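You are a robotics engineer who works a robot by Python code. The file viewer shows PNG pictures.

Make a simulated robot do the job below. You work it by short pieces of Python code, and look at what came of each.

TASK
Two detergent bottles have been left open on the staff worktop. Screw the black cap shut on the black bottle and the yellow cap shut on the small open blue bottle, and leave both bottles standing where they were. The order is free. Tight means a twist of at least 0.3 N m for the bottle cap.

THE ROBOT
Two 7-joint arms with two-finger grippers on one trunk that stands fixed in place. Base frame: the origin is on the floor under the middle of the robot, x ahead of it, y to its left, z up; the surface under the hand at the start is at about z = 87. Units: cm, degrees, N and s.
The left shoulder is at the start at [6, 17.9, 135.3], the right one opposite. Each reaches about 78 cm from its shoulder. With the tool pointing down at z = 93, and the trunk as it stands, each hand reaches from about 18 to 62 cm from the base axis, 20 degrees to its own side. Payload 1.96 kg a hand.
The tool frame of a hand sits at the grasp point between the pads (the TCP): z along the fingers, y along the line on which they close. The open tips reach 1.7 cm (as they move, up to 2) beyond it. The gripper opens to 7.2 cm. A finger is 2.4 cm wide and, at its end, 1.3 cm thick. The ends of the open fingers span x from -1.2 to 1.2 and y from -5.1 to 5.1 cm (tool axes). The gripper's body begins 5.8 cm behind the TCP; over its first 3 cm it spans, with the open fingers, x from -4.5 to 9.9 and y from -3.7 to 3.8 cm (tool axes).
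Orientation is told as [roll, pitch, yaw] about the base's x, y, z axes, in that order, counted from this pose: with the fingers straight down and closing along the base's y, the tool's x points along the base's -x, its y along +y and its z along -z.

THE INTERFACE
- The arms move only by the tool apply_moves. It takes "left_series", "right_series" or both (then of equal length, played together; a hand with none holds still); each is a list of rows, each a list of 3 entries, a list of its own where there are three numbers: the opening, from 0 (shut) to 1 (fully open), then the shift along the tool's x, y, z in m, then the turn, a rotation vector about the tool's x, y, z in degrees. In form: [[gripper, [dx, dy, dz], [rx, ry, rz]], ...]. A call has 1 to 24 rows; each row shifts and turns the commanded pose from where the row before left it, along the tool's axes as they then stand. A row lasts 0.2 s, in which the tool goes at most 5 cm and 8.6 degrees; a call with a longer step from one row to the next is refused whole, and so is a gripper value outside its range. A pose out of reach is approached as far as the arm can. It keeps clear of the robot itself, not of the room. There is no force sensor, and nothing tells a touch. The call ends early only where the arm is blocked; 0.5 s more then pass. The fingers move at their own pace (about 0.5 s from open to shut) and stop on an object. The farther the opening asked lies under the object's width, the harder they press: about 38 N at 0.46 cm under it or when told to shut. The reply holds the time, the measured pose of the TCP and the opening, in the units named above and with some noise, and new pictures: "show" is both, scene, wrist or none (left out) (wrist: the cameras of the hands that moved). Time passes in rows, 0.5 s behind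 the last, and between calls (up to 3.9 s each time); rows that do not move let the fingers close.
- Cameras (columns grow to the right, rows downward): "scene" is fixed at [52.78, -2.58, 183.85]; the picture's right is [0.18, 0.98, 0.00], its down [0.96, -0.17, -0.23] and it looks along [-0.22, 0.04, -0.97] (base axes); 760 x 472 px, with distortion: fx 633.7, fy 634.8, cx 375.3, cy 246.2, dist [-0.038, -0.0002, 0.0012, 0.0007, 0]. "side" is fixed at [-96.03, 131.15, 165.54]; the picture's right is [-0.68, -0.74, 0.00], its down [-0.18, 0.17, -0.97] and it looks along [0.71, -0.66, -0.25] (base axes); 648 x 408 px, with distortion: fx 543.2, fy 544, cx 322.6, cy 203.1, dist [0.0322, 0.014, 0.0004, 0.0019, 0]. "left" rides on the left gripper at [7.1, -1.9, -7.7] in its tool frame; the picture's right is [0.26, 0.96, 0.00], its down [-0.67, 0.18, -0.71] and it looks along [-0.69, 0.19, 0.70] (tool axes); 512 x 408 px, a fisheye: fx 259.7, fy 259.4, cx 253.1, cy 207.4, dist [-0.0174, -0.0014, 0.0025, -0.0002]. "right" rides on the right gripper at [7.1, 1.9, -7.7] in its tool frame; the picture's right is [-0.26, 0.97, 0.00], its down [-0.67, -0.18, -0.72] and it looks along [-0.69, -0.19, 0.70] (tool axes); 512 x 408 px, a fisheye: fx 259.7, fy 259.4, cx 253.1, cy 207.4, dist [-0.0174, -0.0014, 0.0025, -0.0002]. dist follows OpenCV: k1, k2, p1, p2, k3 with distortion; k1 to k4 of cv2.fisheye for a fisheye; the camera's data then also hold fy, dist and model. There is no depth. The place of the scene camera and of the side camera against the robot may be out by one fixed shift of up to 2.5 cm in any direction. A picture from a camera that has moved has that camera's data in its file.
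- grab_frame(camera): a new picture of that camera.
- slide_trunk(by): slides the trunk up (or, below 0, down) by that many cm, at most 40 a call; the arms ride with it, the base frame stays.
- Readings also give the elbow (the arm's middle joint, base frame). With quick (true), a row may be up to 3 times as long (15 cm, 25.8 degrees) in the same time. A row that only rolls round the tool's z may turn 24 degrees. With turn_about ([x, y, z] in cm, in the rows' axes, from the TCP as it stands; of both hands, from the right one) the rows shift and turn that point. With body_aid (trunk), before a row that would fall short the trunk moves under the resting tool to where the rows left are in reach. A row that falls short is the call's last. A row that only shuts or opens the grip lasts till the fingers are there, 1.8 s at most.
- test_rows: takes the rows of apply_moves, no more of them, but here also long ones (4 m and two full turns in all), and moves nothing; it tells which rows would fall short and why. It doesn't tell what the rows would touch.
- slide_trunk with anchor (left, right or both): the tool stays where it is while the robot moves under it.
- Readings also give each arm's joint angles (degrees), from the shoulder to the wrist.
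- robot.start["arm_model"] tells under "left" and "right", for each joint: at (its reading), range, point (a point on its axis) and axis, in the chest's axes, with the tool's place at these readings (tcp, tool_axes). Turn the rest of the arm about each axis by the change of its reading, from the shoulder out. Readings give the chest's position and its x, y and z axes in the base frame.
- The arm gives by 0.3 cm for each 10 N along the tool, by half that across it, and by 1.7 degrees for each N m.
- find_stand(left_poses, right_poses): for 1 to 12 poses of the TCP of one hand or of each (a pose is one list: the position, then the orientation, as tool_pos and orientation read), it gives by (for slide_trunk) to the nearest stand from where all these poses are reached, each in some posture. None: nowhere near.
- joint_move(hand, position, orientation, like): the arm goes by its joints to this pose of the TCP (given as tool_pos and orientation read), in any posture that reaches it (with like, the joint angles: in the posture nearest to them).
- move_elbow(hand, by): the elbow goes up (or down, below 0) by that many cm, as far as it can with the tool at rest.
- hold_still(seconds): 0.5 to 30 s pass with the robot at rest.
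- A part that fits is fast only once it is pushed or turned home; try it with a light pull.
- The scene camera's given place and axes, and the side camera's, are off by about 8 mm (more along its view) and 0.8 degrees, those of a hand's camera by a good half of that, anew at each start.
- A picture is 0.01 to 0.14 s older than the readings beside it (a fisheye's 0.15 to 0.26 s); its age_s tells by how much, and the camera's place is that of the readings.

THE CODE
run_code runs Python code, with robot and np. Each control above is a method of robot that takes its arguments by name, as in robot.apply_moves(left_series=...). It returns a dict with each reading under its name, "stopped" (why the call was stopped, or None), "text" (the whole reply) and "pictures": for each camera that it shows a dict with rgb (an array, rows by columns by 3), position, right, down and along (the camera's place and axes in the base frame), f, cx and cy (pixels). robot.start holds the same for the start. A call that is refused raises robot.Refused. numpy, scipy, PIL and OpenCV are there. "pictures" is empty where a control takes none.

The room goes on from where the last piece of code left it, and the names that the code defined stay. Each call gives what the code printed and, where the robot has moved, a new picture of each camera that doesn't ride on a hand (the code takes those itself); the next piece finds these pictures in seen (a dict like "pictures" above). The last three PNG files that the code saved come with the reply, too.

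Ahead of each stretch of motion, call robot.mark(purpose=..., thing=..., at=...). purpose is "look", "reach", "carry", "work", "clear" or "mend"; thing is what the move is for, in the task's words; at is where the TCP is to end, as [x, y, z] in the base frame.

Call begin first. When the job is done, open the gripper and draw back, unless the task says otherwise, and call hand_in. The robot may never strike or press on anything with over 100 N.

Request:
begin()

```text
The code runs in /workdir/runs/start0.
time: 0.0
left_tool_pos: [38.09, 13.37, 127.45]
left_orientation: [-0.1, 0.0, 0.1]
left_grip_width: 7.19
left_joint angles: [-5.2, 2.8, 2.8, 123.3, -0.2, 53.8, 8.1]
left_elbow: [10.64, 17.31, 162.18]
right_tool_pos: [39.72, -20.7, 124.93]
right_orientation: [0.0, 0.1, 0.0]
right_grip_width: 7.2
right_joint angles: [5.6, 9.1, 0.8, 121.1, -0.2, 49.8, -4.7]
right_elbow: [13.58, -18.64, 161.6]
trunk travel left (down, up): [-89.8, 9.2]
chest position: [0.18, -0.13, 135.21]
chest axes: [[1.0, 0.0004, -0.0013], [-0.0004, 1.0, 0.0002], [0.0013, -0.0002, 1.0]]
at 0 s; pictures: scene, side
```

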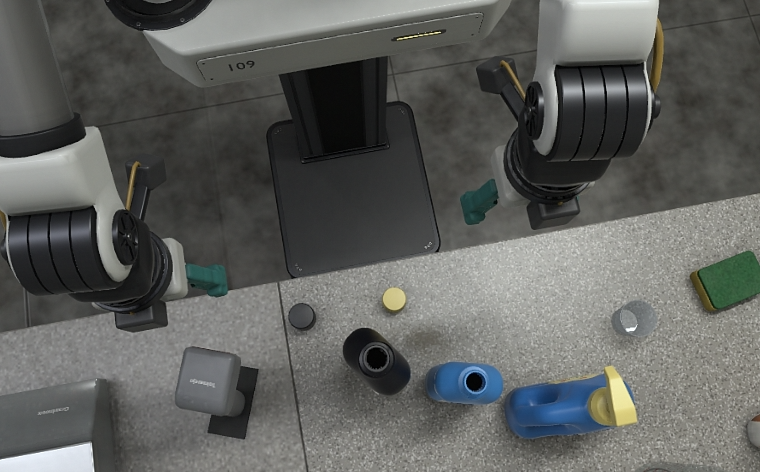

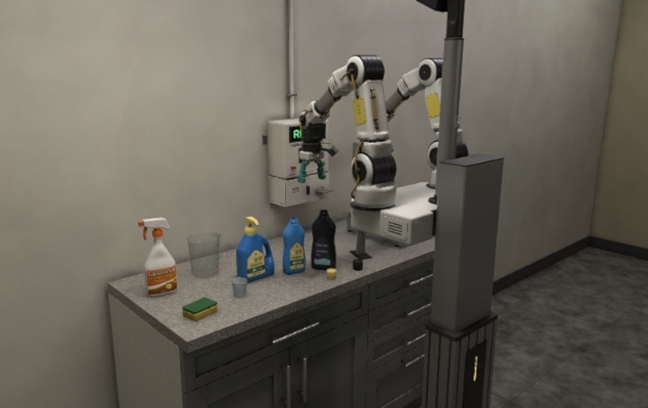

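```python
import cv2, pickle
from PIL import Image
print(robot.start.keys())
print(robot.start['arm_model'])
print({k:(type(v)) for k,v in robot.start['pictures'].items()})
P0={}
for c in ['scene','side','left','right']:
    r=robot.grab_frame(camera=c)
    p=r['pictures'][c]; P0[c]=p
    print(c,{k:v for k,v in p.items() if k!='rgb'})
def save(p,name,box=None,s=1):
    im=Image.fromarray(p['rgb'] if isinstance(p,dict) else p)
    if box: im=im.crop(box)
    if s!=1: im=im.resize((int(im.width*s),int(im.height*s)),Image.BICUBIC)
    im.save(name)
save(P0['left'],'l.png',s=2);save(P0['right'],'r.png',s=2);save(P0['scene'],'s.png',(260,260,660,472),3)
```

```text
dict_keys(['stopped', 'text', 'time', 'left_tool_pos', 'left_orientation', 'left_grip_width', 'left_joint angles', 'left_elbow', 'right_tool_pos', 'right_orientation', 'right_grip_width', 'right_joint angles', 'right_elbow', 'trunk travel left (down, up)', 'chest position', 'chest axes', 'pictures', 'arm_model'])
{'left': {'at': [-5.22, 2.84, 2.79, 123.32, -0.17, 53.81, 8.13], 'range': [[-129.0, 129.0], [-18.0, 155.0], [-147.0, 147.0], [2.0, 147.0], [-164.0, 164.0], [-115.0, 55.0], [-172.0, 172.0]], 'point': [[5.84, 17.88, -9.96], [5.82, 17.88, 0.04], [6.21, 17.84, 8.13], [10.54, 17.28, 26.84], [20.57, 15.86, 23.73], [37.6, 13.44, 11.19], [37.62, 13.44, 4.19]], 'axis': [[-0.0013, 0.0002, 1.0], [0.091, 0.9959, -0.0001], [-0.0481, 0.0043, -0.9988], [0.1392, 0.9903, -0.0024], [-0.8, 0.1139, 0.589], [0.141, 0.99, 0.0001], [-0.0018, 0.0002, 1.0]], 'slides': [False, False, False, False, False, False, False], 'tcp': [37.64, 13.43, -7.61], 'tool_axes': [[-1.0, -0.0004, -0.0018], [-0.0004, 1.0, -0.0002], [0.0018, -0.0002, -1.0]]}, 'right': {'at': [5.63, 9.08, 0.85, 121.1, -0.19, 49.8, -4.69], 'range': [[-129.0, 129.0], [-18.0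, 155.0], [-147.0, 147.0], [2.0, 147.0], [-164.0, 164.0], [-115.0, 55.0], [-172.0, 172.0]], 'point': [[5.84, -17.83, -9.95], [5.82, -17.83, 0.05], [7.08, -17.96, 8.05], [13.43, -18.53, 26.17], [23.28, -19.35, 22.36], [39.51, -20.68, 8.64], [39.52, -20.68, 1.64]], 'axis': [[0.0013, -0.0002, -1.0], [0.0981, 0.9952, 0.0], [0.1558, -0.0153, 0.9877], [0.0836, 0.9965, 0.0023], [0.7623, -0.0625, -0.6442], [0.0815, 0.9967, -0.0002], [0.0016, -0.0004, -1.0]], 'slides': [False, False, False, False, False, False, False], 'tcp': [39.54, -20.68, -10.16], 'tool_axes': [[-1.0, -0.0003, -0.0016], [-0.0003, 1.0, -0.0004], [0.0016, -0.0004, -1.0]]}}
{'scene': <class 'dict'>, 'right': <class 'dict'>, 'left': <class 'dict'>, 'side': <class 'dict'>}
scene {'position': array([ 52.78,  -2.58, 183.85]), 'right': array([0.1766, 0.9843, 0.    ]), 'down': array([ 0.9585, -0.172 , -0.2273]), 'along': array([-0.2237,  0.0401, -0.9738]), 'f': 633.7, 'cx': 375.3, 'cy': 246.2, 'fy': 634.8, 'dist': array([-0.038 , -0.0002,  0.0012,  0.0007,  0.    ]), 'model': 'radial', 'age_s': 0.075}
side {'position': array([-96.03, 131.15, 165.54]), 'right': array([-0.6775, -0.7355,  0.    ]), 'down': array([-0.1848,  0.1702, -0.9679]), 'along': array([ 0.7119, -0.6558, -0.2513]), 'f': 543.2, 'cx': 322.6, 'cy': 203.1, 'fy': 544.0, 'dist': array([0.0322, 0.014 , 0.0004, 0.0019, 0.    ]), 'model': 'radial', 'age_s': 0.065}
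left {'position': array([ 30.78,  11.34, 135.18]), 'right': array([-0.263 ,  0.9648,  0.0013]), 'down': array([0.675 , 0.1831, 0.7148]), 'along': array([ 0.6894,  0.1889, -0.6994]), 'f': 259.7, 'cx': 253.1, 'cy': 207.4, 'fy': 259.4, 'dist': array([-0.0174, -0.0014,  0.0025, -0.0002]), 'model': 'fisheye', 'age_s': 0.167}
right {'position': array([ 32.76, -18.69, 132.68]), 'right': array([2.614e-01, 9.652e-01, 1.000e-04]), 'down': array([ 0.6755, -0.183 ,  0.7142]), 'along': array([ 0.6894, -0.1866, -0.6999]), 'f': 259.7, 'cx': 253.1, 'cy': 207.4, 'fy': 259.4, 'dist': array([-0.0174, -0.0014,  0.0025, -0.0002]), 'model': 'fisheye', 'age_s': 0.24}
at 0 s; pictures: l.png, r.png, s.png
```

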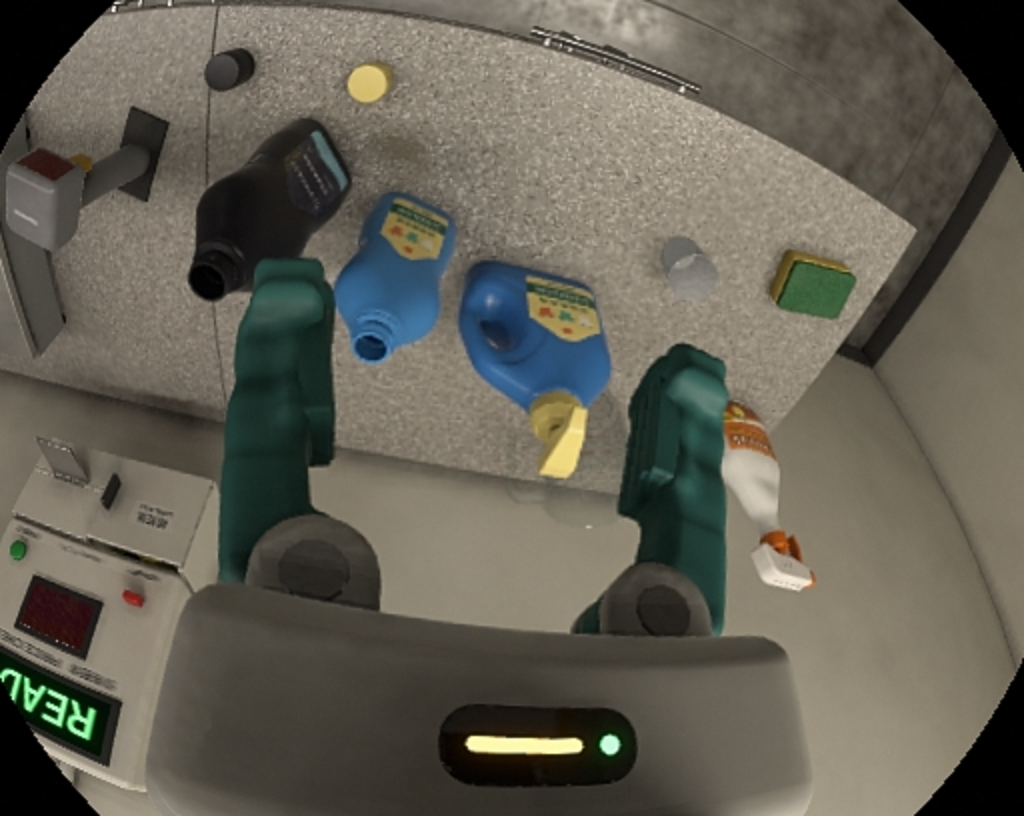

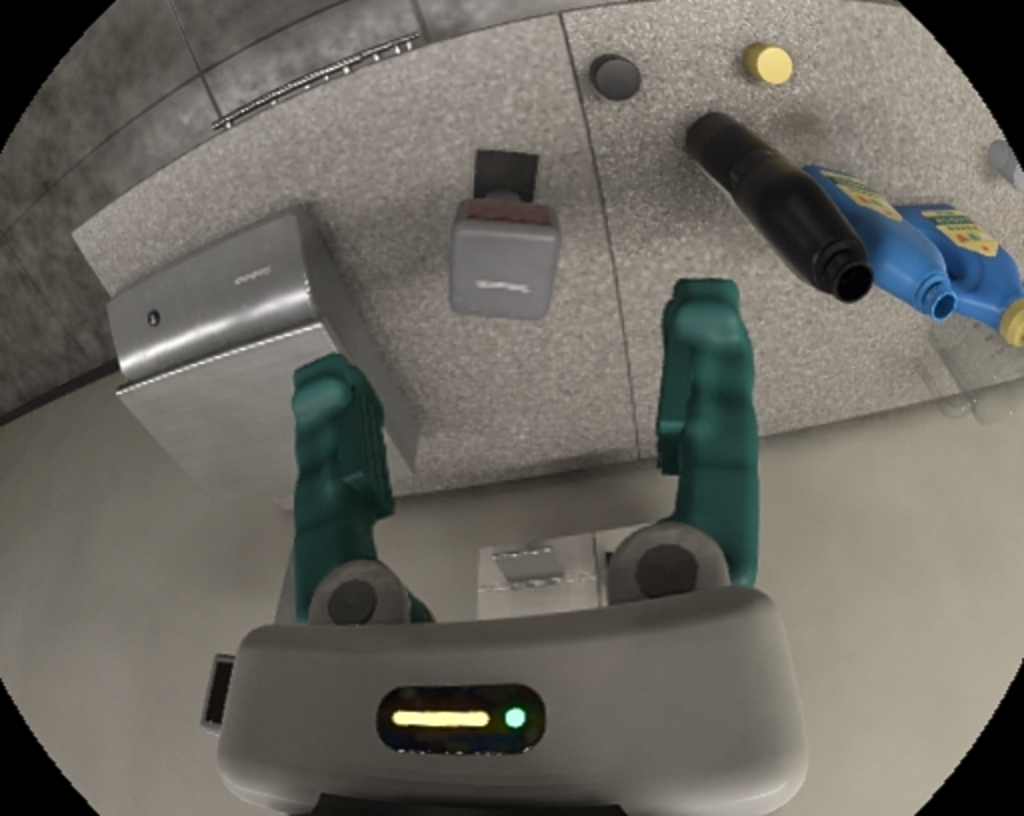

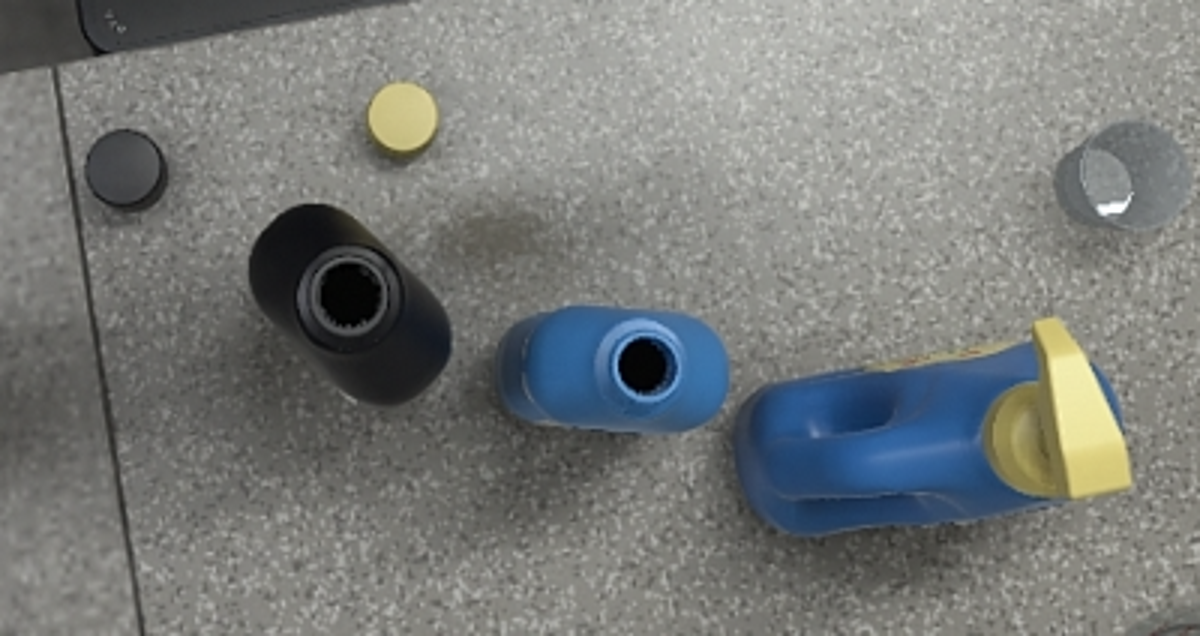

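```python
from scipy.spatial.transform import Rotation as Rot
from scipy.optimize import least_squares
def camR(p): return np.array([p['right'],p['down'],p['along']],float)
def Kmat(p): return np.array([[p['f'],0,p['cx']],[0,p['fy'],p['cy']],[0,0,1.]])
def ray(p,uv):
    uv=np.array(uv,float).reshape(-1,1,2)
    if p['model']=='fisheye': n=cv2.fisheye.undistortPoints(uv,Kmat(p),np.array(p['dist'],float))
    else: n=cv2.undistortPoints(uv,Kmat(p),np.array(p['dist'],float))
    n=n.reshape(-1,2); d=np.c_[n,np.ones(len(n))]@camR(p)
    d/=np.linalg.norm(d,axis=1)[:,None]
    return d[0] if len(d)==1 else d
def proj(p,X):
    X=np.array(X,float).reshape(-1,3); c=(X-p['position'])@camR(p).T
    if p['model']=='fisheye':
        r=np.hypot(c[:,0],c[:,1]); th=np.arctan2(r,c[:,2]); k=p['dist']
        td=th*(1+k[0]*th**2+k[1]*th**4+k[2]*th**6+k[3]*th**8)
        s=td/np.maximum(r,1e-9); uv=np.c_[p['f']*c[:,0]*s+p['cx'],p['fy']*c[:,1]*s+p['cy']]
    else:
        uv=cv2.projectPoints(c,np.zeros(3),np.zeros(3),Kmat(p),np.array(p['dist'],float))[0].reshape(-1,2)
    return uv[0] if len(uv)==1 else uv
def onz(p,uv,z):
    d=ray(p,uv); 
    if d.ndim==1: return p['position']+d*(z-p['position'][2])/d[2]
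    return p['position']+d*((z-p['position'][2])/d[:,2])[:,None]
def tri(obs):
    A=np.zeros((3,3));b=np.zeros(3)
    for p,uv in obs:
        d=ray(p,uv);M=np.eye(3)-np.outer(d,d);A+=M;b+=M@p['position']
    X=np.linalg.solve(A,b)
    return X,[np.round(proj(p,X)-uv,1) for p,uv in obs]
def zoom(p,box,s,name=None,grid=10,pts=None,gain=1.0,gamma=1.0):
    a=p['rgb'] if isinstance(p,dict) else p
    x0,y0,x1,y1=box
    c=a[y0:y1,x0:x1].astype(np.float32)/255
    c=np.clip(c*gain,0,1)**gamma
    c=(c*255).astype(np.uint8)
    im=cv2.resize(c,None,fx=s,fy=s,interpolation=cv2.INTER_CUBIC)
    im=np.ascontiguousarray(im)
    if grid:
        for x in range((x0//grid+1)*grid,x1,grid):
            X=int((x-x0+.5)*s); cv2.line(im,(X,0),(X,8),(255,0,0),1); cv2.putText(im,str(x),(X-12,20),0,.35,(255,255,0),1)
        for y in range((y0//grid+1)*grid,y1,grid):
            Y=int((y-y0+.5)*s); cv2.line(im,(0,Y),(8,Y),(255,0,0),1); cv2.putText(im,str(y),(9,Y+4),0,.35,(255,255,0),1)
    if pts is not None:
        for q in np.array(pts).reshape(-1,2):
            cv2.circle(im,(int((q[0]-x0+.5)*s),int((q[1]-y0+.5)*s)),1,(255,0,0),-1)
    if name: Image.fromarray(im).save(name)
    return im
zoom(P0['side'],(200,190,400,310),6,'a.png',gamma=0.7)
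zoom(P0['left'],(80,10,250,200),6,'b.png',gamma=0.7)
zoom(P0['right'],(280,10,490,180),6,'c.png',gamma=0.7)
```

```text
at 0 s; pictures: a.png, b.png, c.png
```

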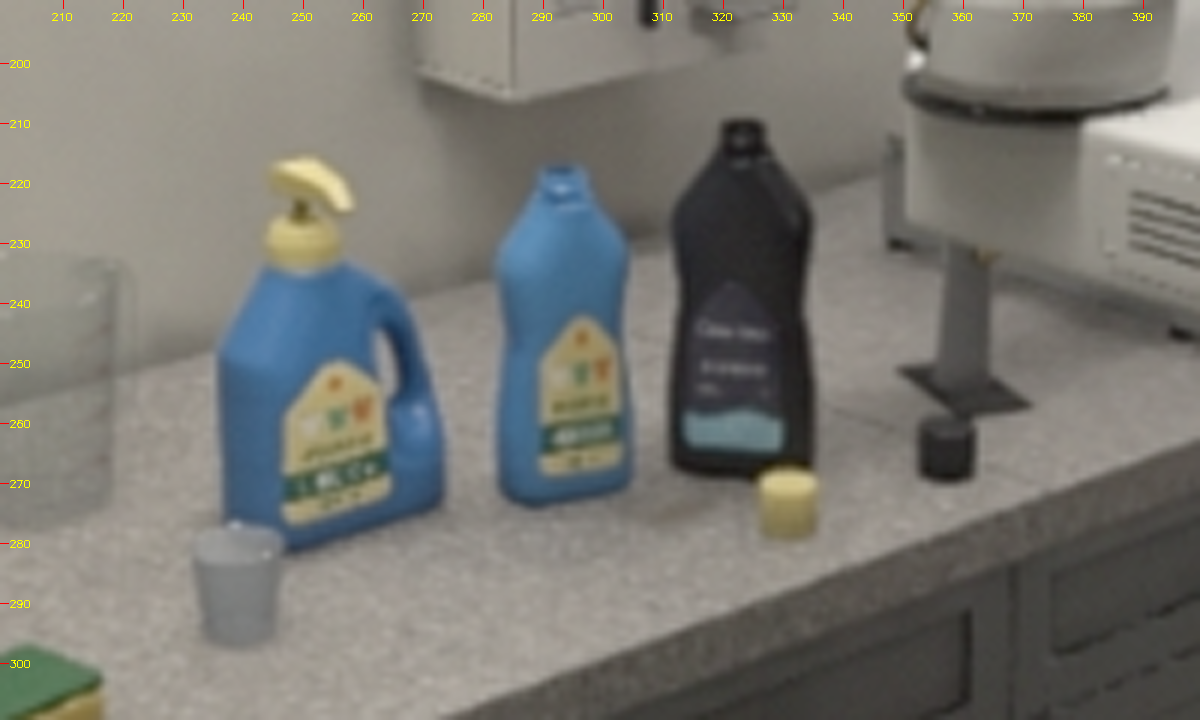

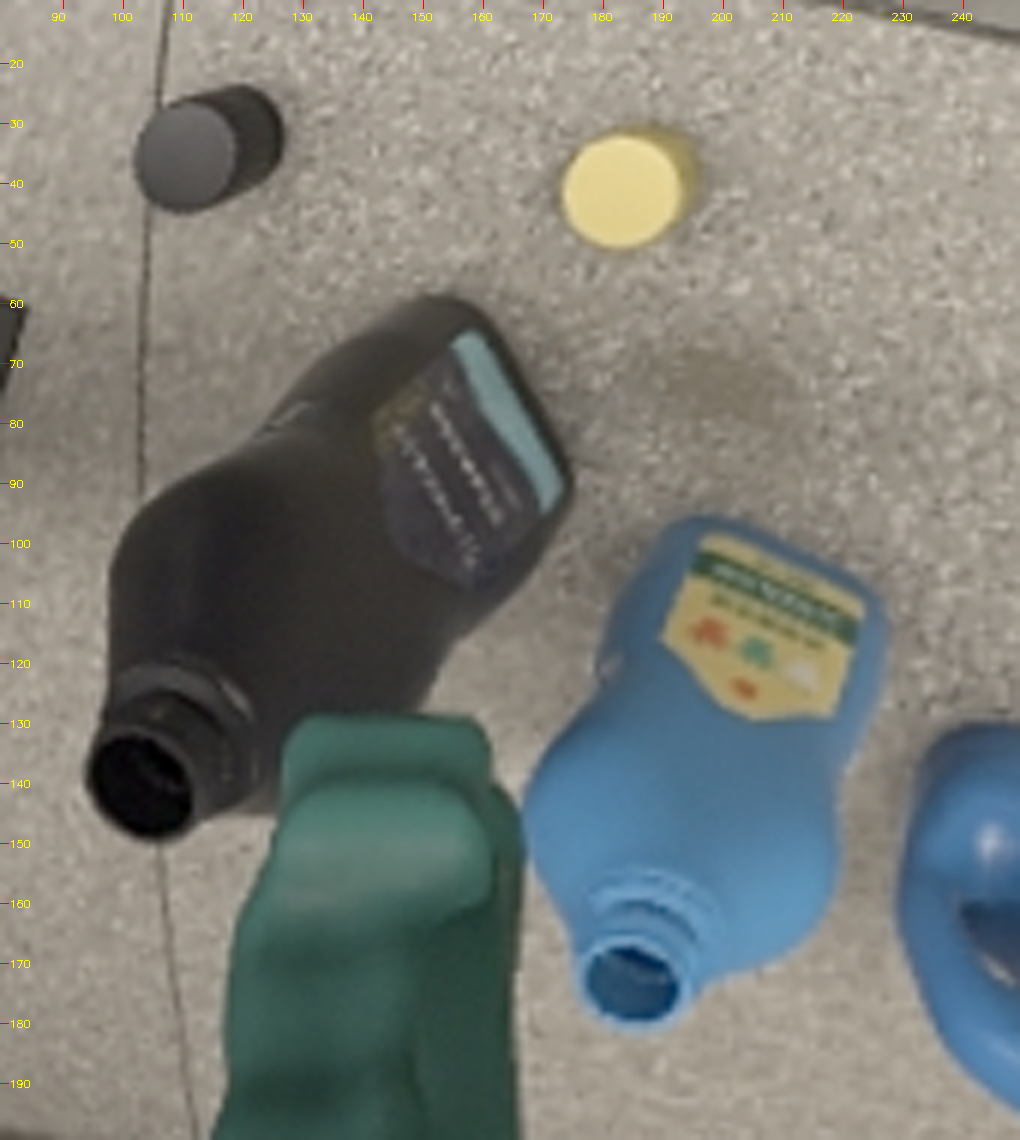

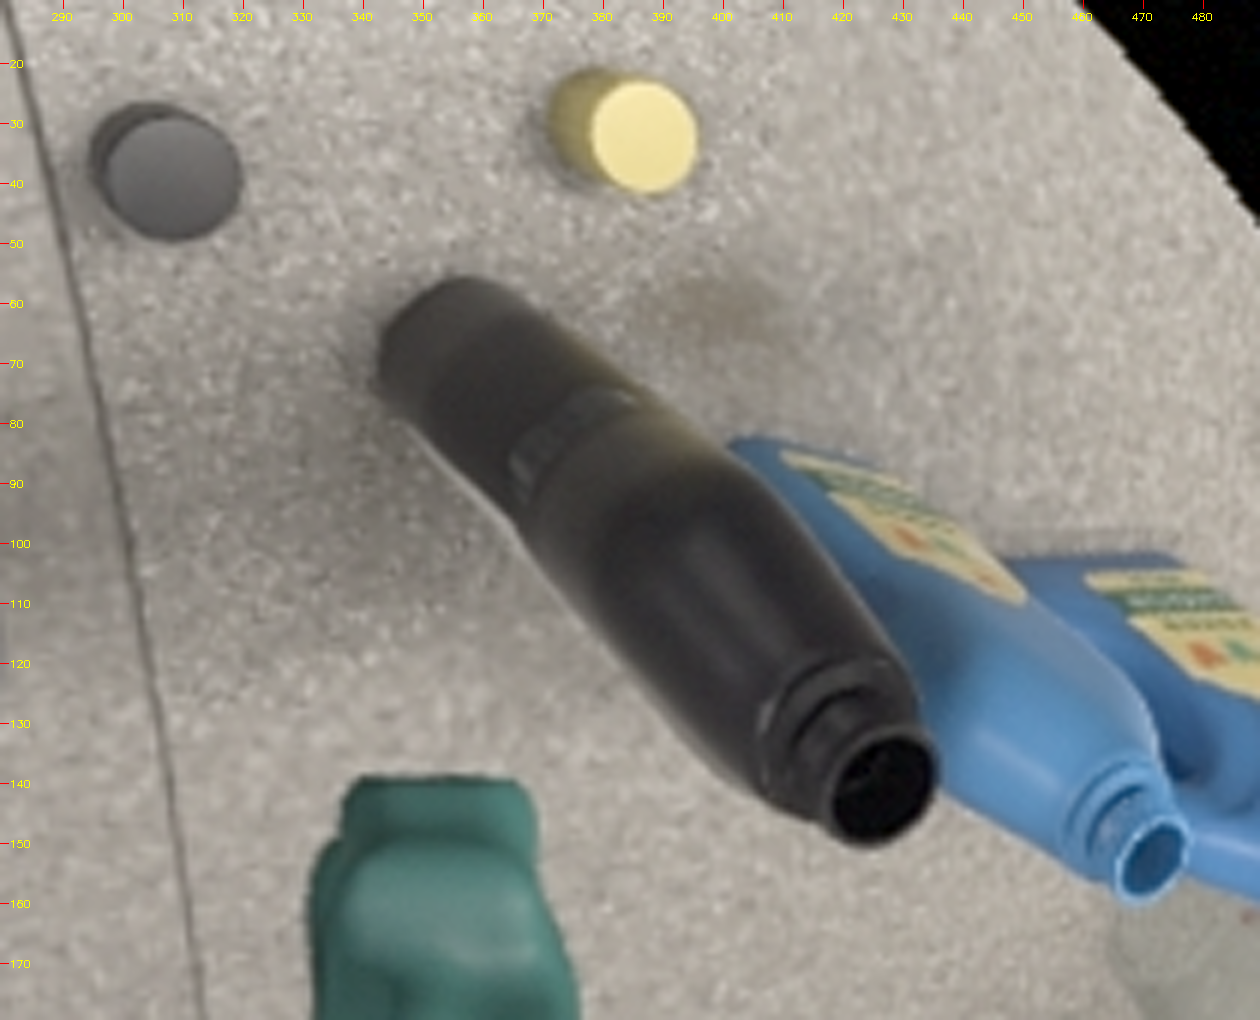

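```python
pts={'kcap':dict(scene=(300.8,315.7),left=(110.3,35.7),right=(308.5,39.5),side=(357.3,260.3)),
'ycap':dict(scene=(394,298.3),left=(183,41.3),right=(386.8,32.3),side=(331,269.2)),
'kmouth':dict(scene=(376.7,357.7),left=(103.2,140.2),right=(426.3,140.7),side=(323.5,210.2)),
'bmouth':dict(scene=(475,381.7),left=(184.8,173.5),right=(471.3,152.8),side=(293.5,218.2))}
for k,v in pts.items():
    for cams in (['left','right'],['left','right','scene'],['scene','side'],['left','right','scene','side']):
        X,e=tri([(P0[c],v[c]) for c in cams]); print(k,cams,X.round(2),e)
def avg(c,n=8):
    ps=[robot.grab_frame(camera=c)['pictures'][c] for i in range(n)]
    p=dict(ps[0]); p['rgb']=np.mean([q['rgb'].astype(float) for q in ps],0).round().astype(np.uint8)
    for k in ['position','right','down','along']: p[k]=np.mean([q[k] for q in ps],0)
    return p
A0={c:avg(c,6) for c in ['scene','side','left','right']}
for c in A0: print(c,A0[c]['position'],A0[c]['along'])
zoom(A0['scene'],(270,270,520,420),5,'a.png',gamma=0.7)
zoom(A0['side'],(270,195,380,290),10,'b.png',gamma=0.6)
save(A0['side'],'c.png',s=2)
```

```text
kcap ['left', 'right'] [ 40.02 -11.94  90.96] [array([-0.3,  1.9]), array([-0.6, -2.2])]
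kcap ['left', 'right', 'scene'] [ 39.93 -11.71  91.18] [array([0.3, 1.7]), array([ 1. , -2.7]), array([-2.3,  1.1])]
kcap ['scene', 'side'] [ 39.7  -11.54  91.82] [array([-1.9, -1.2]), array([-0.8,  0.2])]
kcap ['left', 'right', 'scene', 'side'] [ 39.84 -11.74  91.63] [array([-1. ,  1.7]), array([ 1.3, -2.8]), array([-3. ,  0.1]), array([-0.8,  0.4])]
ycap ['left', 'right'] [40.09  1.76 90.61] [array([-0.4,  2.2]), array([-0.5, -2.2])]
ycap ['left', 'right', 'scene'] [39.93  2.04 90.83] [array([1. , 1.8]), array([ 1.5, -2.9]), array([-3.3,  2.3])]
ycap ['scene', 'side'] [39.65  2.33 91.92] [array([-1.5, -0.9]), array([-0.7,  0.1])]
ycap ['left', 'right', 'scene', 'side'] [39.87  1.92 91.55] [array([-0.6,  2. ]), array([ 2.8, -2.6]), array([-4. ,  1.4]), array([-0.3,  0.6])]
kmouth ['left', 'right'] [ 49.07  -2.8  110.34] [array([-0.4,  2.2]), array([-0.4, -2.4])]
kmouth ['left', 'right', 'scene'] [ 48.94  -2.38 110.44] [array([2. , 2.2]), array([ 3. , -3.3]), array([-5.6,  2.2])]
kmouth ['scene', 'side'] [ 48.61  -2.02 111.74] [array([-3. , -1.9]), array([-1. ,  0.1])]
kmouth ['left', 'right', 'scene', 'side'] [ 48.75  -2.47 111.09] [array([-1. ,  3.7]), array([ 5.3, -1.5]), array([-6.7,  0.4]), array([-0.4,  1.4])]
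bmouth ['left', 'right'] [ 53.93   8.   108.11] [array([-0.4,  2.1]), array([-0.3, -2. ])]
bmouth ['left', 'right', 'scene'] [ 53.72   8.39 108.26] [array([2.3, 2.1]), array([ 2.3, -2.8]), array([-5.8,  3.5])]
bmouth ['scene', 'side'] [ 53.24   8.67 109.77] [array([-2.3, -1.4]), array([-0.8, -0.1])]
bmouth ['left', 'right', 'scene', 'side'] [ 53.47   8.17 109.01] [array([-0.2,  3.9]), array([ 4.5, -1. ]), array([-7.1,  1.6]), array([-0.1,  1.5])]
scene [ 52.78  -2.58 183.85] [-0.2237  0.0401 -0.9738]
side [-96.03 131.15 165.54] [ 0.7119 -0.6558 -0.2513]
left [ 30.78  11.34 135.18] [ 0.6894  0.1889 -0.6994]
right [ 32.76 -18.69 132.68] [ 0.6894 -0.1866 -0.6999]
at 0 s; pictures: a.png, b.png, c.png
```

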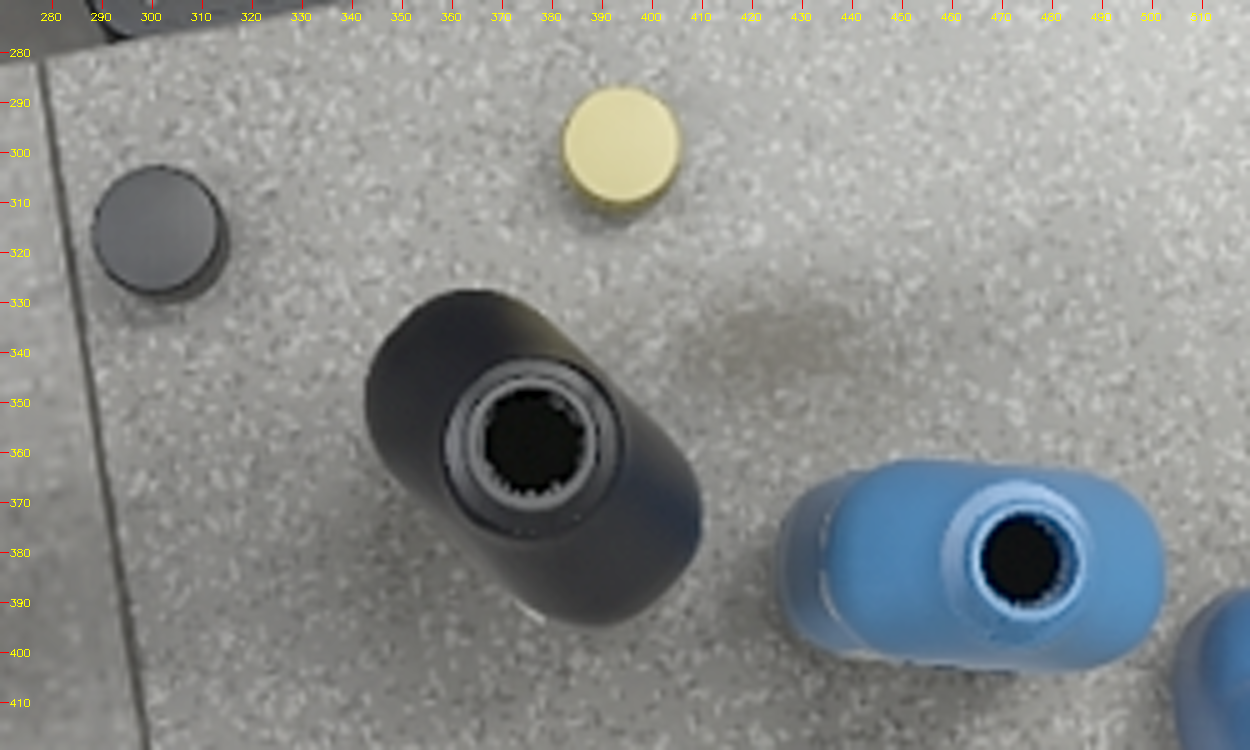

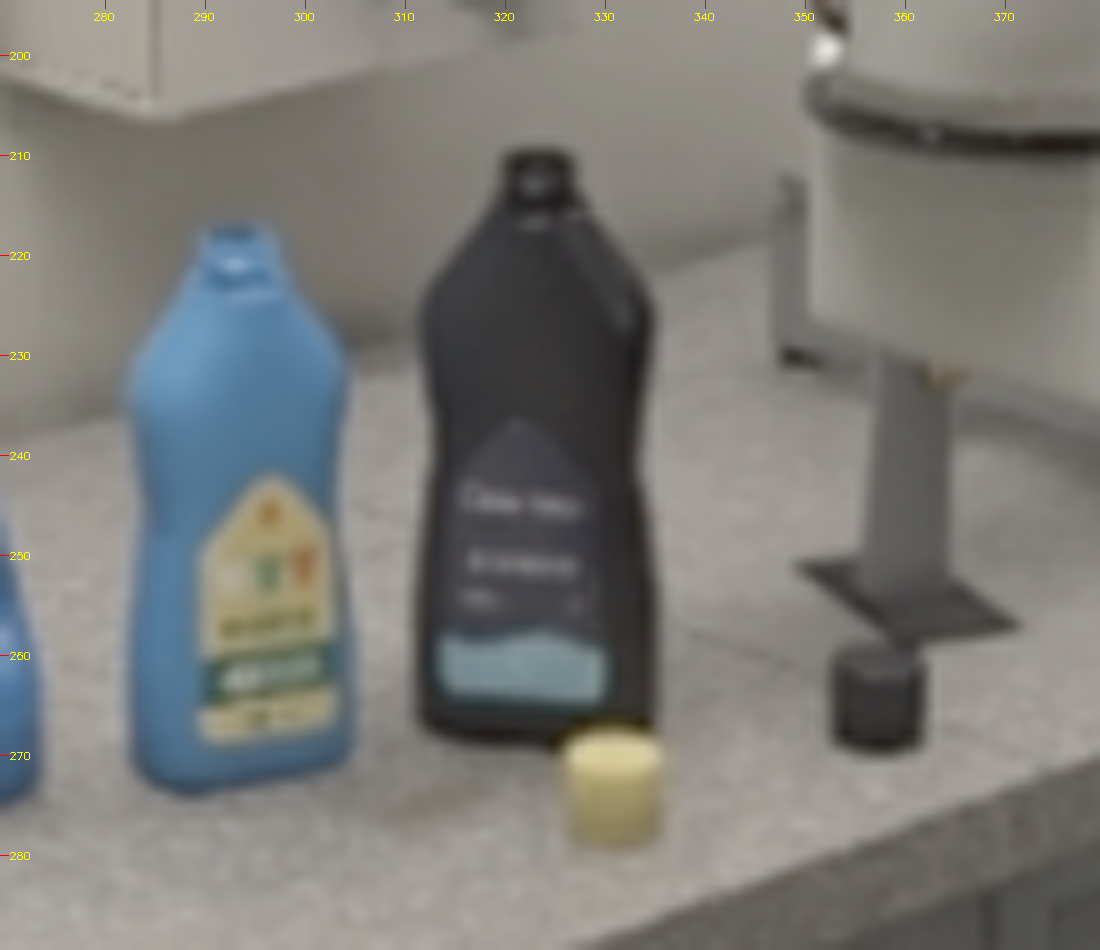

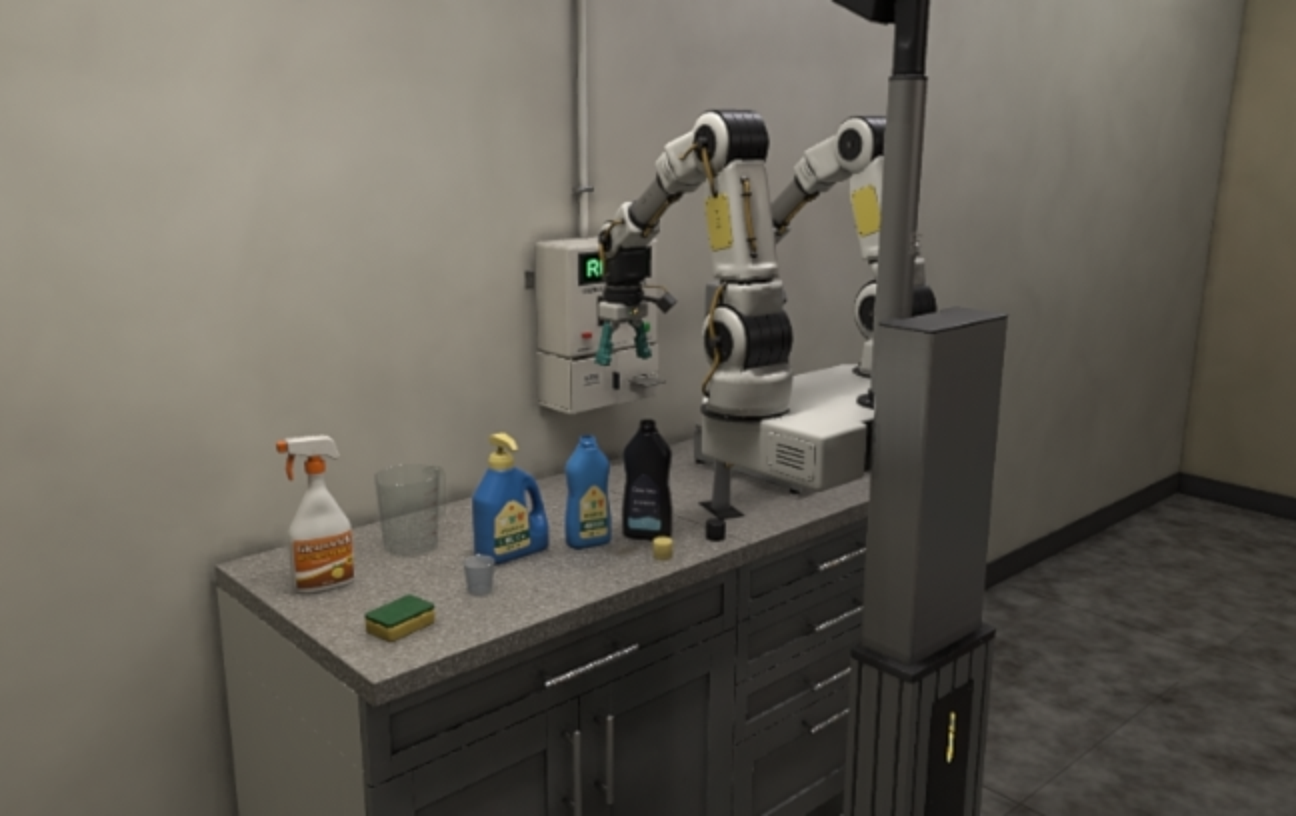

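```python
R0=np.array([[-1,0,0],[0,1,0],[0,0,-1.]])
def RofO(o): return Rot.from_euler('xyz',o,degrees=True).as_matrix()@R0
def OofR(R): return Rot.from_matrix(R@R0.T).as_euler('xyz',degrees=True)
AM=robot.start['arm_model']
def fk(hand,q,chest=np.array([0.18,-0.13,135.21])):
    m=AM[hand]; R=np.eye(3); t=np.zeros(3); P=[]
    for i in range(7):
        a=np.array(m['axis'][i]);a=a/np.linalg.norm(a); p=np.array(m['point'][i])
        P.append(R@p+t+chest)
        Ri=Rot.from_rotvec(a*np.radians(q[i]-m['at'][i])).as_matrix()
        t=R@(p-Ri@p)+t; R=R@Ri
    return R@np.array(m['tcp'])+t+chest, R@np.array(m['tool_axes']).T, np.array(P)
def ik(hand,pos,R,q0=None,dz=0,w=0.01):
    m=AM[hand]; q0=np.array(m['at'] if q0 is None else q0,float); rg=np.array(m['range'])
    ch=np.array([0.18,-0.13,135.21+dz])
    def f(q):
        p,Rr,_=fk(hand,q,ch)
        return np.r_[p-pos,np.degrees(Rot.from_matrix(Rr@R.T).as_rotvec())*0.5,w*(q-q0)*np.array([1,.3,1,.3,1,.3,.1])]
    s=least_squares(f,np.clip(q0,rg[:,0]+.01,rg[:,1]-.01),bounds=(rg[:,0],rg[:,1]))
    return s.x,np.linalg.norm(f(s.x)[:6]),fk(hand,s.x,ch)[2]
np.set_printoptions(suppress=True,precision=2,linewidth=170)
for name,hand,pos,o in [('R turn blue','right',[53.9,8,109.5],[0,0,0]),('R turn blue hi','right',[53.9,8,113],[0,0,0]),('L turn blue','left',[53.9,8,109.5],[0,0,0]),('L turn blue hi','left',[53.9,8,113],[0,0,0]),
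   ('L turn black','left',[49,-2.8,115],[0,0,0]),('R turn black','right',[49,-2.8,115],[0,0,0]),
   ('R hold black','right',[47.7,-3.5,101],[0,-85,27]),('L hold black','left',[49,-2.8,106.5],[0,-89,-63]),('R hold blue','right',[53.9,8,104.4],[0,-89,-12]),('L hold blue','left',[53.9,8,104.4],[0,-89,-12])]:
    for dz in (0,8):
        q,e,P=ik(hand,np.array(pos),RofO(o),dz=dz); print(name,dz,q.round(0),round(e,2),'elbow',P[3].round(0),'wrist',P[5].round(0))
    try: print('   stand',robot.find_stand(**{hand+'_poses':[pos+o]}))
    except Exception as ex: print(ex)
```

```text
R turn blue 0 [-28.  66.   2.  58.  -2.  55.  29.] 0.5 elbow [ 29.  -6. 143.] wrist [ 53.   8. 128.]
R turn blue 8 [-26.  81.   6.  45.  -7.  54.  31.] 0.01 elbow [ 30.  -6. 144.] wrist [ 54.   8. 128.]
   stand {'stopped': None, 'text': 'by: 0.0', 'by': 0.0, 'pictures': {}}
R turn blue hi 0 [-28.  60.   1.  63.  -1.  55.  29.] 1.17 elbow [ 28.  -6. 146.] wrist [ 53.   7. 132.]
R turn blue hi 8 [-25.  75.   6.  51.  -7.  55.  31.] 0.01 elbow [ 30.  -6. 147.] wrist [ 54.   8. 132.]
   stand {'stopped': None, 'text': 'by: 0.0', 'by': 0.0, 'pictures': {}}
L turn blue 0 [-10.  55.   3.  79.  -3.  45.  13.] 0.0 elbow [ 30.  14. 148.] wrist [ 54.   8. 128.]
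L turn blue 8 [-10.  68.   2.  73.  -3.  40.  13.] 0.0 elbow [ 32.  13. 150.] wrist [ 54.   8. 128.]
   stand {'stopped': None, 'text': 'by: 0.0', 'by': 0.0, 'pictures': {}}
L turn blue hi 0 [-10.  51.   3.  81.  -3.  49.  13.] 0.0 elbow [ 29.  14. 150.] wrist [ 54.   8. 132.]
L turn blue hi 8 [-10.  62.   2.  76.  -3.  42.  13.] 0.0 elbow [ 31.  13. 153.] wrist [ 54.   8. 132.]
   stand {'stopped': None, 'text': 'by: 0.0', 'by': 0.0, 'pictures': {}}
L turn black 0 [-20.  46.   7.  85.  -7.  49.  30.] 0.0 elbow [ 26.  10. 152.] wrist [ 49.  -3. 134.]
L turn black 8 [-22.  57.   5.  82.  -7.  41.  30.] 0.0 elbow [ 29.   8. 155.] wrist [ 49.  -3. 134.]
   stand {'stopped': None, 'text': 'by: 0.0', 'by': 0.0, 'pictures': {}}
R turn black 0 [-13.  42.   8.  92.  -7.  46.  24.] 0.0 elbow [ 26. -13. 153.] wrist [ 49.  -3. 134.]
R turn black 8 [-15.  54.   6.  89.  -8.  38.  25.] 0.01 elbow [ 29. -11. 156.] wrist [ 49.  -3. 134.]
   stand {'stopped': None, 'text': 'by: 0.0', 'by': 0.0, 'pictures': {}}
R hold black 0 [ -8.  85.   4. 104. -18. -93.  -6.] 0.01 elbow [ 33. -14. 134.] wrist [ 31. -12. 103.]
R hold black 8 [-10. 102.   2.  84. -17. -90.  -4.] 0.01 elbow [ 31. -13. 134.] wrist [ 31. -12. 103.]
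   stand {'stopped': None, 'text': 'by: 0.0', 'by': 0.0, 'pictures': {}}
L hold black 0 [-21.  80. -15.  94. -43. -95.  15.] 0.01 elbow [ 32.   9. 137.] wrist [ 40.  14. 107.]
L hold black 8 [-23.  98. -17.  76. -36. -95.  17.] 0.01 elbow [ 31.   8. 136.] wrist [ 40.  14. 107.]
   stand {'stopped': None, 'text': 'by: 0.0', 'by': 0.0, 'pictures': {}}
R hold blue 0 [-19.  97.  36.  69.  21. -93. -37.] 0.01 elbow [ 30.  -7. 129.] wrist [ 36.  12. 105.]
R hold blue 8 [-28. 115.  35.  42.  20. -84. -36.] 0.03 elbow [ 26.  -5. 129.] wrist [ 36.  12. 105.]
   stand {'stopped': None, 'text': 'by: -10.0', 'by': -10.0, 'pictures': {}}
L hold blue 0 [ -8.  81.   3. 100.  -4. -90.  -3.] 0.0 elbow [ 33.  14. 136.] wrist [ 36.  12. 105.]
L hold blue 8 [ -9.  98.   2.  81.  -4. -88.  -2.] 0.0 elbow [ 32.  14. 136.] wrist [ 36.  12. 105.]
   stand {'stopped': None, 'text': 'by: 0.0', 'by': 0.0, 'pictures': {}}
at 0 s; pictures: scene, side
```

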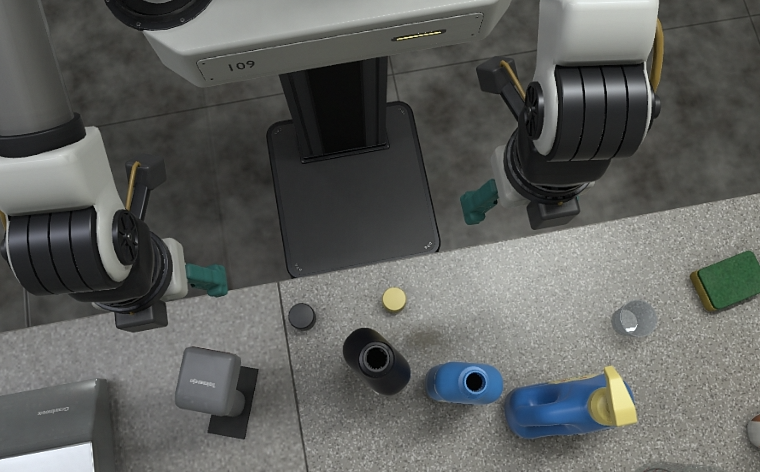

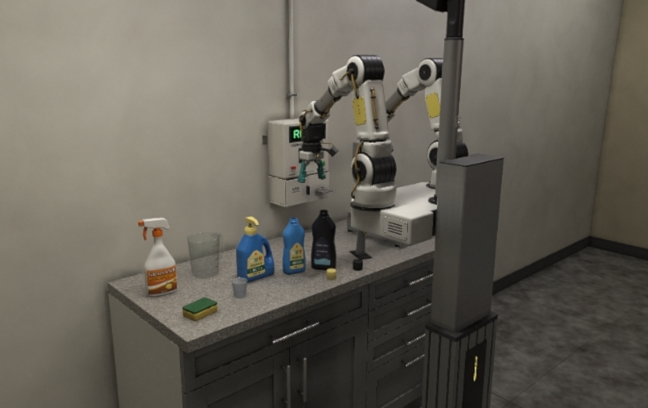

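```python
print('scanner',tri([(P0['right'],(251,143.5)),(P0['scene'],(203,383)),(P0['left'],(13.5,109.5))]))
for uv in [(185,348),(238,354),(238,412),(177,408)]: print(onz(P0['scene'],uv,104))
print('pump',tri([(P0['left'],(279,232)),(P0['scene'],(626,418))]))
# bottle outlines from the scene camera
sc=A0['scene']
def fitrect(p,poly,z):
    W=onz(p,poly,z)[:,:2].astype(np.float32); print(cv2.minAreaRect(W))
kp=np.array([(470,288),(420,305),(375,350),(364,400),(380,450),(440,515),(520,595),(570,622),(605,626),(655,600),(692,560),(702,510),(685,455),(620,385),(545,315),(510,294)])/5+270-.5
fitrect(sc,kp,105.3)
bp=np.array([(830,560),(842,500),(875,466),(915,459),(1000,463),(1080,469),(1130,490),(1160,535),(1165,580),(1150,630),(1110,662),(1060,671),(980,667),(890,657),(845,625)])/5+270-.5
fitrect(sc,bp,103)
# side profile widths
sd=A0['side']; g=sd['rgb'].astype(float)
def prof(X,rows,x0,x1,fn):
    for v in rows:
        m=fn(g[v,x0:x1]); w=m.sum(); 
        d=ray(sd,((x0+x1)/2,v)); t=np.linalg.norm(X[:2]-sd['position'][:2])/np.linalg.norm(d[:2]); z=sd['position'][2]+t*d[2]
        print(v,round(z,1),round(w*t*(d@sd['along'])/543.2,2),end=' | ')
    print()
prof(np.array([48.6,-2.0]),range(208,232),307,340,lambda r:np.clip((r[[0,1,-1,-2],2].mean()-r[:,2])/(r[[0,1,-1,-2],2].mean()-22),0,1))
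prof(np.array([53.2,8.7]),range(215,250),278,308,lambda r:np.clip(((r[:,2]-r[:,0])/r.sum(1)+0.04)/0.33,0,1))

def slerpR(Ra,Rb,s): return Ra@Rot.from_rotvec(Rot.from_matrix(Ra.T@Rb).as_rotvec()*s).as_matrix()
CMD={h:dict(p=np.array(robot.start[h+'_tool_pos'],float),o=np.array([0,0,0.]),g=1.0) for h in ['left','right']}
def toolpose(p,hand):
    # tool pose from the camera data in a picture
    s=1 if hand=='right' else -1
    Rc=np.array([[-0.26*s,0.97,0],[-0.67,-0.18*s,-0.72],[-0.69,-0.19*s,0.70]])
    return camR(p).T@Rc
for h in CMD: print(h,robot.start[h+'_tool_pos'],robot.start[h+'_orientation'],camR(P0[h])@RofO(robot.start[h+'_orientation']),(P0[h]['position']-robot.start[h+'_tool_pos'])@RofO(robot.start[h+'_orientation']))
print(robot.grab_frame(camera='left').keys())
```

```text
scanner (array([ 47.88, -22.9 , 106.56]), [array([ 1.1, -2. ]), array([-1.9,  0.2]), array([0. , 1.2])])
[ 43.08 -25.07 104.  ]
[ 44.98 -18.6  104.  ]
[ 51.94 -19.52 104.  ]
[ 50.17 -26.87 104.  ]
pump (array([ 60.56,  24.39, 109.52]), [array([3.8, 1.4]), array([-5.8,  1.5])])
((48.808082580566406, -1.7519240379333496), (9.09189510345459, 5.319444179534912), 35.53267288208008)
((53.450538635253906, 9.194390296936035), (8.381744384765625, 5.016379356384277), 76.9206771850586)
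208 112.6 0.18 | 209 112.2 0.65 | 210 111.8 2.63 | 211 111.4 3.04 | 212 111.1 3.08 | 213 110.7 2.94 | 214 110.3 3.52 | 215 109.9 3.78 | 216 109.5 3.84 | 217 109.1 4.09 | 218 108.7 4.94 | 219 108.3 5.5 | 220 107.9 6.09 | 221 107.5 6.94 | 222 107.1 7.68 | 223 106.8 8.24 | 224 106.4 8.63 | 225 106.0 9.03 | 226 105.6 9.3 | 227 105.2 9.58 | 228 104.8 9.66 | 229 104.4 9.46 | 230 104.0 9.42 | 231 103.6 9.21 | 
215 111.0 0.0 | 216 110.6 0.25 | 217 110.2 1.04 | 218 109.8 2.25 | 219 109.4 2.71 | 220 109.1 2.98 | 221 108.7 3.09 | 222 108.3 3.68 | 223 107.9 4.1 | 224 107.5 4.28 | 225 107.1 5.04 | 226 106.7 5.64 | 227 106.4 6.21 | 228 106.0 6.72 | 229 105.6 7.19 | 230 105.2 7.52 | 231 104.8 7.74 | 232 104.4 7.94 | 233 104.0 8.06 | 234 103.6 8.05 | 235 103.3 8.02 | 236 102.9 7.93 | 237 102.5 7.78 | 238 102.1 7.66 | 239 101.7 7.57 | 240 101.3 7.47 | 241 100.9 7.23 | 242 100.5 6.39 | 243 100.1 5.23 | 244 99.7 4.34 | 245 99.3 3.67 | 246 98.9 3.09 | 247 98.6 2.75 | 248 98.2 2.52 | 249 97.8 2.32 | 
left [38.09, 13.37, 127.45] [-0.1, 0.0, 0.1] [[ 0.26  0.97 -0.  ]
 [-0.68  0.18 -0.72]
 [-0.69  0.19  0.7 ]] [ 7.31 -2.03 -7.73]
right [39.72, -20.7, 124.93] [0.0, 0.1, 0.0] [[-0.26  0.97 -0.  ]
 [-0.67 -0.18 -0.72]
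 [-0.69 -0.19  0.7 ]] [ 6.97  2.01 -7.74]
dict_keys(['stopped', 'text', 'taken', 'pictures'])
at 0 s; pictures: none, as the robot has not moved
```

```python
for h in CMD:
    print(h,robot.start['pictures'][h]['position'],P0[h]['position'],robot.grab_frame(camera=h)['text'])
    print(np.array2string(camR(robot.start['pictures'][h]),precision=4))
def ease(n,a=True,b=True):
    t=(np.arange(n)+.5)/n; v=np.ones(n)
    k=min(0.3,3/n)
    if a: v*=np.clip(t/k,0,1)*0.75+0.25
    if b: v*=np.clip((1-t)/k,0,1)*0.75+0.25
    return np.cumsum(v)/v.sum()
def path(hand,wps,n,a=True,b=True):
    """wps: list of (s, pos, orientation, grip); smooth through them from the commanded pose"""
    from scipy.interpolate import PchipInterpolator
    c=CMD[hand]; S=[0]+[w[0] for w in wps]
    Y=np.array([np.r_[c['p'],c['o'],c['g']]]+[np.r_[w[1],w[2],w[3]] for w in wps],float)
    f=PchipInterpolator(S,Y) if len(S)>2 else (lambda s:Y[0]+np.outer(s,Y[1]-Y[0]))
    return f(ease(n,a,b))
def torows(hand,Y):
    p=CMD[hand]['p'].copy(); R=RofO(CMD[hand]['o']); rows=[]
    for y in Y:
        Rn=RofO(y[3:6]); d=R.T@(y[:3]-p)/100; r=np.degrees(Rot.from_matrix(R.T@Rn).as_rotvec())
        rows.append([float(np.clip(y[6],0,1)),[float(v) for v in d],[float(v) for v in r]]); p=y[:3];R=Rn
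    return rows
LOG=[]
def rd(r):
    for k in r:
        if k not in('text','pictures'): print('  ',k,r[k])
def go(L=None,R=None,test=False,show='none',quiet=False):
    kw={}
    if L is not None: kw['left_series']=torows('left',L)
    if R is not None: kw['right_series']=torows('right',R)
    if test:
        for k,v in kw.items(): print(k,len(v),'max step',max(np.linalg.norm(x[1]) for x in v).round(4),max(np.linalg.norm(x[2]) for x in v).round(1))
        print(robot.test_rows(**kw)['text']); return
    r=robot.apply_moves(show=show,**kw)
    for h,Y in (('left',L),('right',R)):
        if Y is not None: CMD[h]=dict(p=Y[-1][:3].copy(),o=Y[-1][3:6].copy(),g=float(Y[-1][6]))
    LOG.append((r,{h:dict(CMD[h]) for h in CMD}))
    if not quiet:
        print(r['text'])
        for h in CMD: print(h,'cmd',CMD[h]['p'],CMD[h]['o'],CMD[h]['g'])
    return r
CMD['left']['p']=np.array([37.95,13.3,127.48]);CMD['right']['p']=np.array([39.78,-20.67,124.97])
L1=path('left',[(1,[40,10,116],[0,-45,-28],1)],9)
R1=path('right',[(1,[39.6,-12.8,110],[0,0,20],0.85)],9)
go(L1,R1,test=True)
```

```text
left [ 30.78  11.34 135.18] [ 30.78  11.34 135.18] taken
[[-0.263   0.9648  0.0013]
 [ 0.675   0.1831  0.7148]
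 [ 0.6894  0.1889 -0.6994]]
right [ 32.76 -18.69 132.68] [ 32.76 -18.69 132.68] taken
[[ 0.2614  0.9652  0.0001]
 [ 0.6755 -0.183   0.7142]
 [ 0.6894 -0.1866 -0.6999]]
left_series 9 max step 0.0173 7.6
right_series 9 max step 0.0242 2.9
left hand would fall short: row 7, 8 (row 7: joint 4 at its end (1 is at the shoulder); short by 0.7 cm and 3.0 degrees; the last pose is in reach with the trunk moved by 5.0 cm; with body_aid the robot looks for a place from which the rows are in reach)
at 0 s; pictures: scene, side
```

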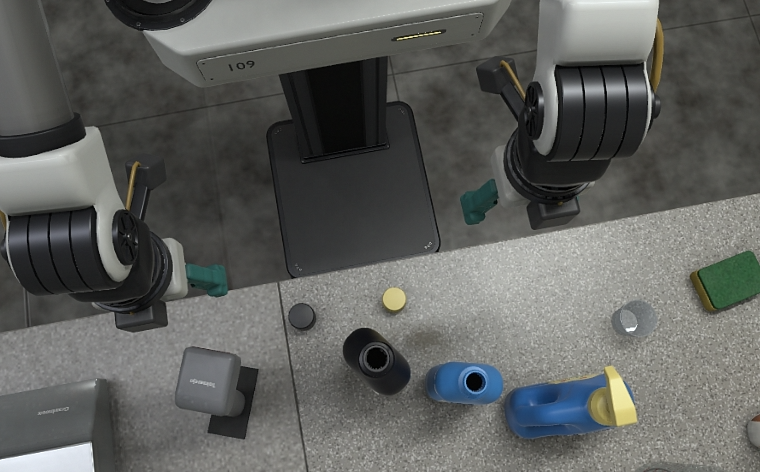

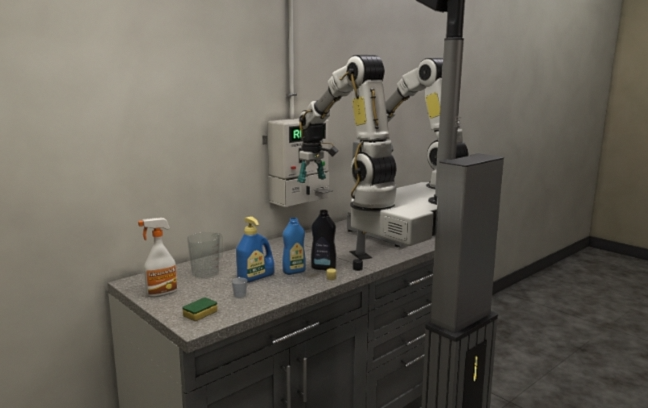

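```python
for a,b,z in [((156.5,66.5),(169.5,94.5),89.8),((159,64.5),(173,91.5),88.5),((197,99),(223,110),88.3),((194.5,104),(221.5,116),90.3)]:
    d=onz(P0['left'],b,z)-onz(P0['left'],a,z); print(np.degrees(np.arctan2(d[1],d[0])),np.linalg.norm(d))
robot.mark(purpose='reach',thing='black cap and black bottle',at=[40,-11.9,90.5])
r=robot.slide_trunk(by=8.8,anchor='both'); print(r['text'])
for h in CMD:
    p=robot.grab_frame(camera=h)['pictures'][h]; print(p['position'],np.array2string(camR(p),precision=4))
go(L1,R1,test=True)
```

```text
31.073353203894605 6.147641329321517
33.87297679729254 6.176924945680315
76.96274092954076 5.556779693360353
75.6607695323502 5.64364202501955
time: 1.9
left_tool_pos: [38.11, 13.35, 127.41]
left_orientation: [-0.1, 0.1, 0.1]
left_grip_width: 7.19
left_joint angles: [-5.2, 14.8, 2.9, 127.6, -1.2, 37.7, 9.1]
left_elbow: [16.22, 16.68, 168.93]
right_tool_pos: [39.72, -20.72, 124.88]
right_orientation: [0.0, 0.1, 0.0]
right_grip_width: 7.2
right_joint angles: [5.4, 21.7, 0.6, 123.7, -0.4, 34.6, -4.5]
right_elbow: [19.25, -19.22, 167.53]
trunk travel left (down, up): [-98.6, 0.4]
chest position: [0.13, -0.01, 143.85]
chest axes: [[1.0, 0.0, -0.0016], [0.0, 1.0, 0.0002], [0.0016, -0.0002, 1.0]]
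[ 30.8   11.32 135.15] [[-0.263   0.9647  0.0019]
 [ 0.6759  0.1829  0.714 ]
 [ 0.6885  0.1892 -0.7002]]
[ 32.78 -18.72 132.64] [[ 0.2614  0.9652 -0.0001]
 [ 0.6767 -0.1831  0.7131]
 [ 0.6883 -0.1865 -0.701 ]]
left_series 9 max step 0.0173 7.6
right_series 9 max step 0.0242 2.9
every row is in reach
at 2 s; pictures: scene, side
```

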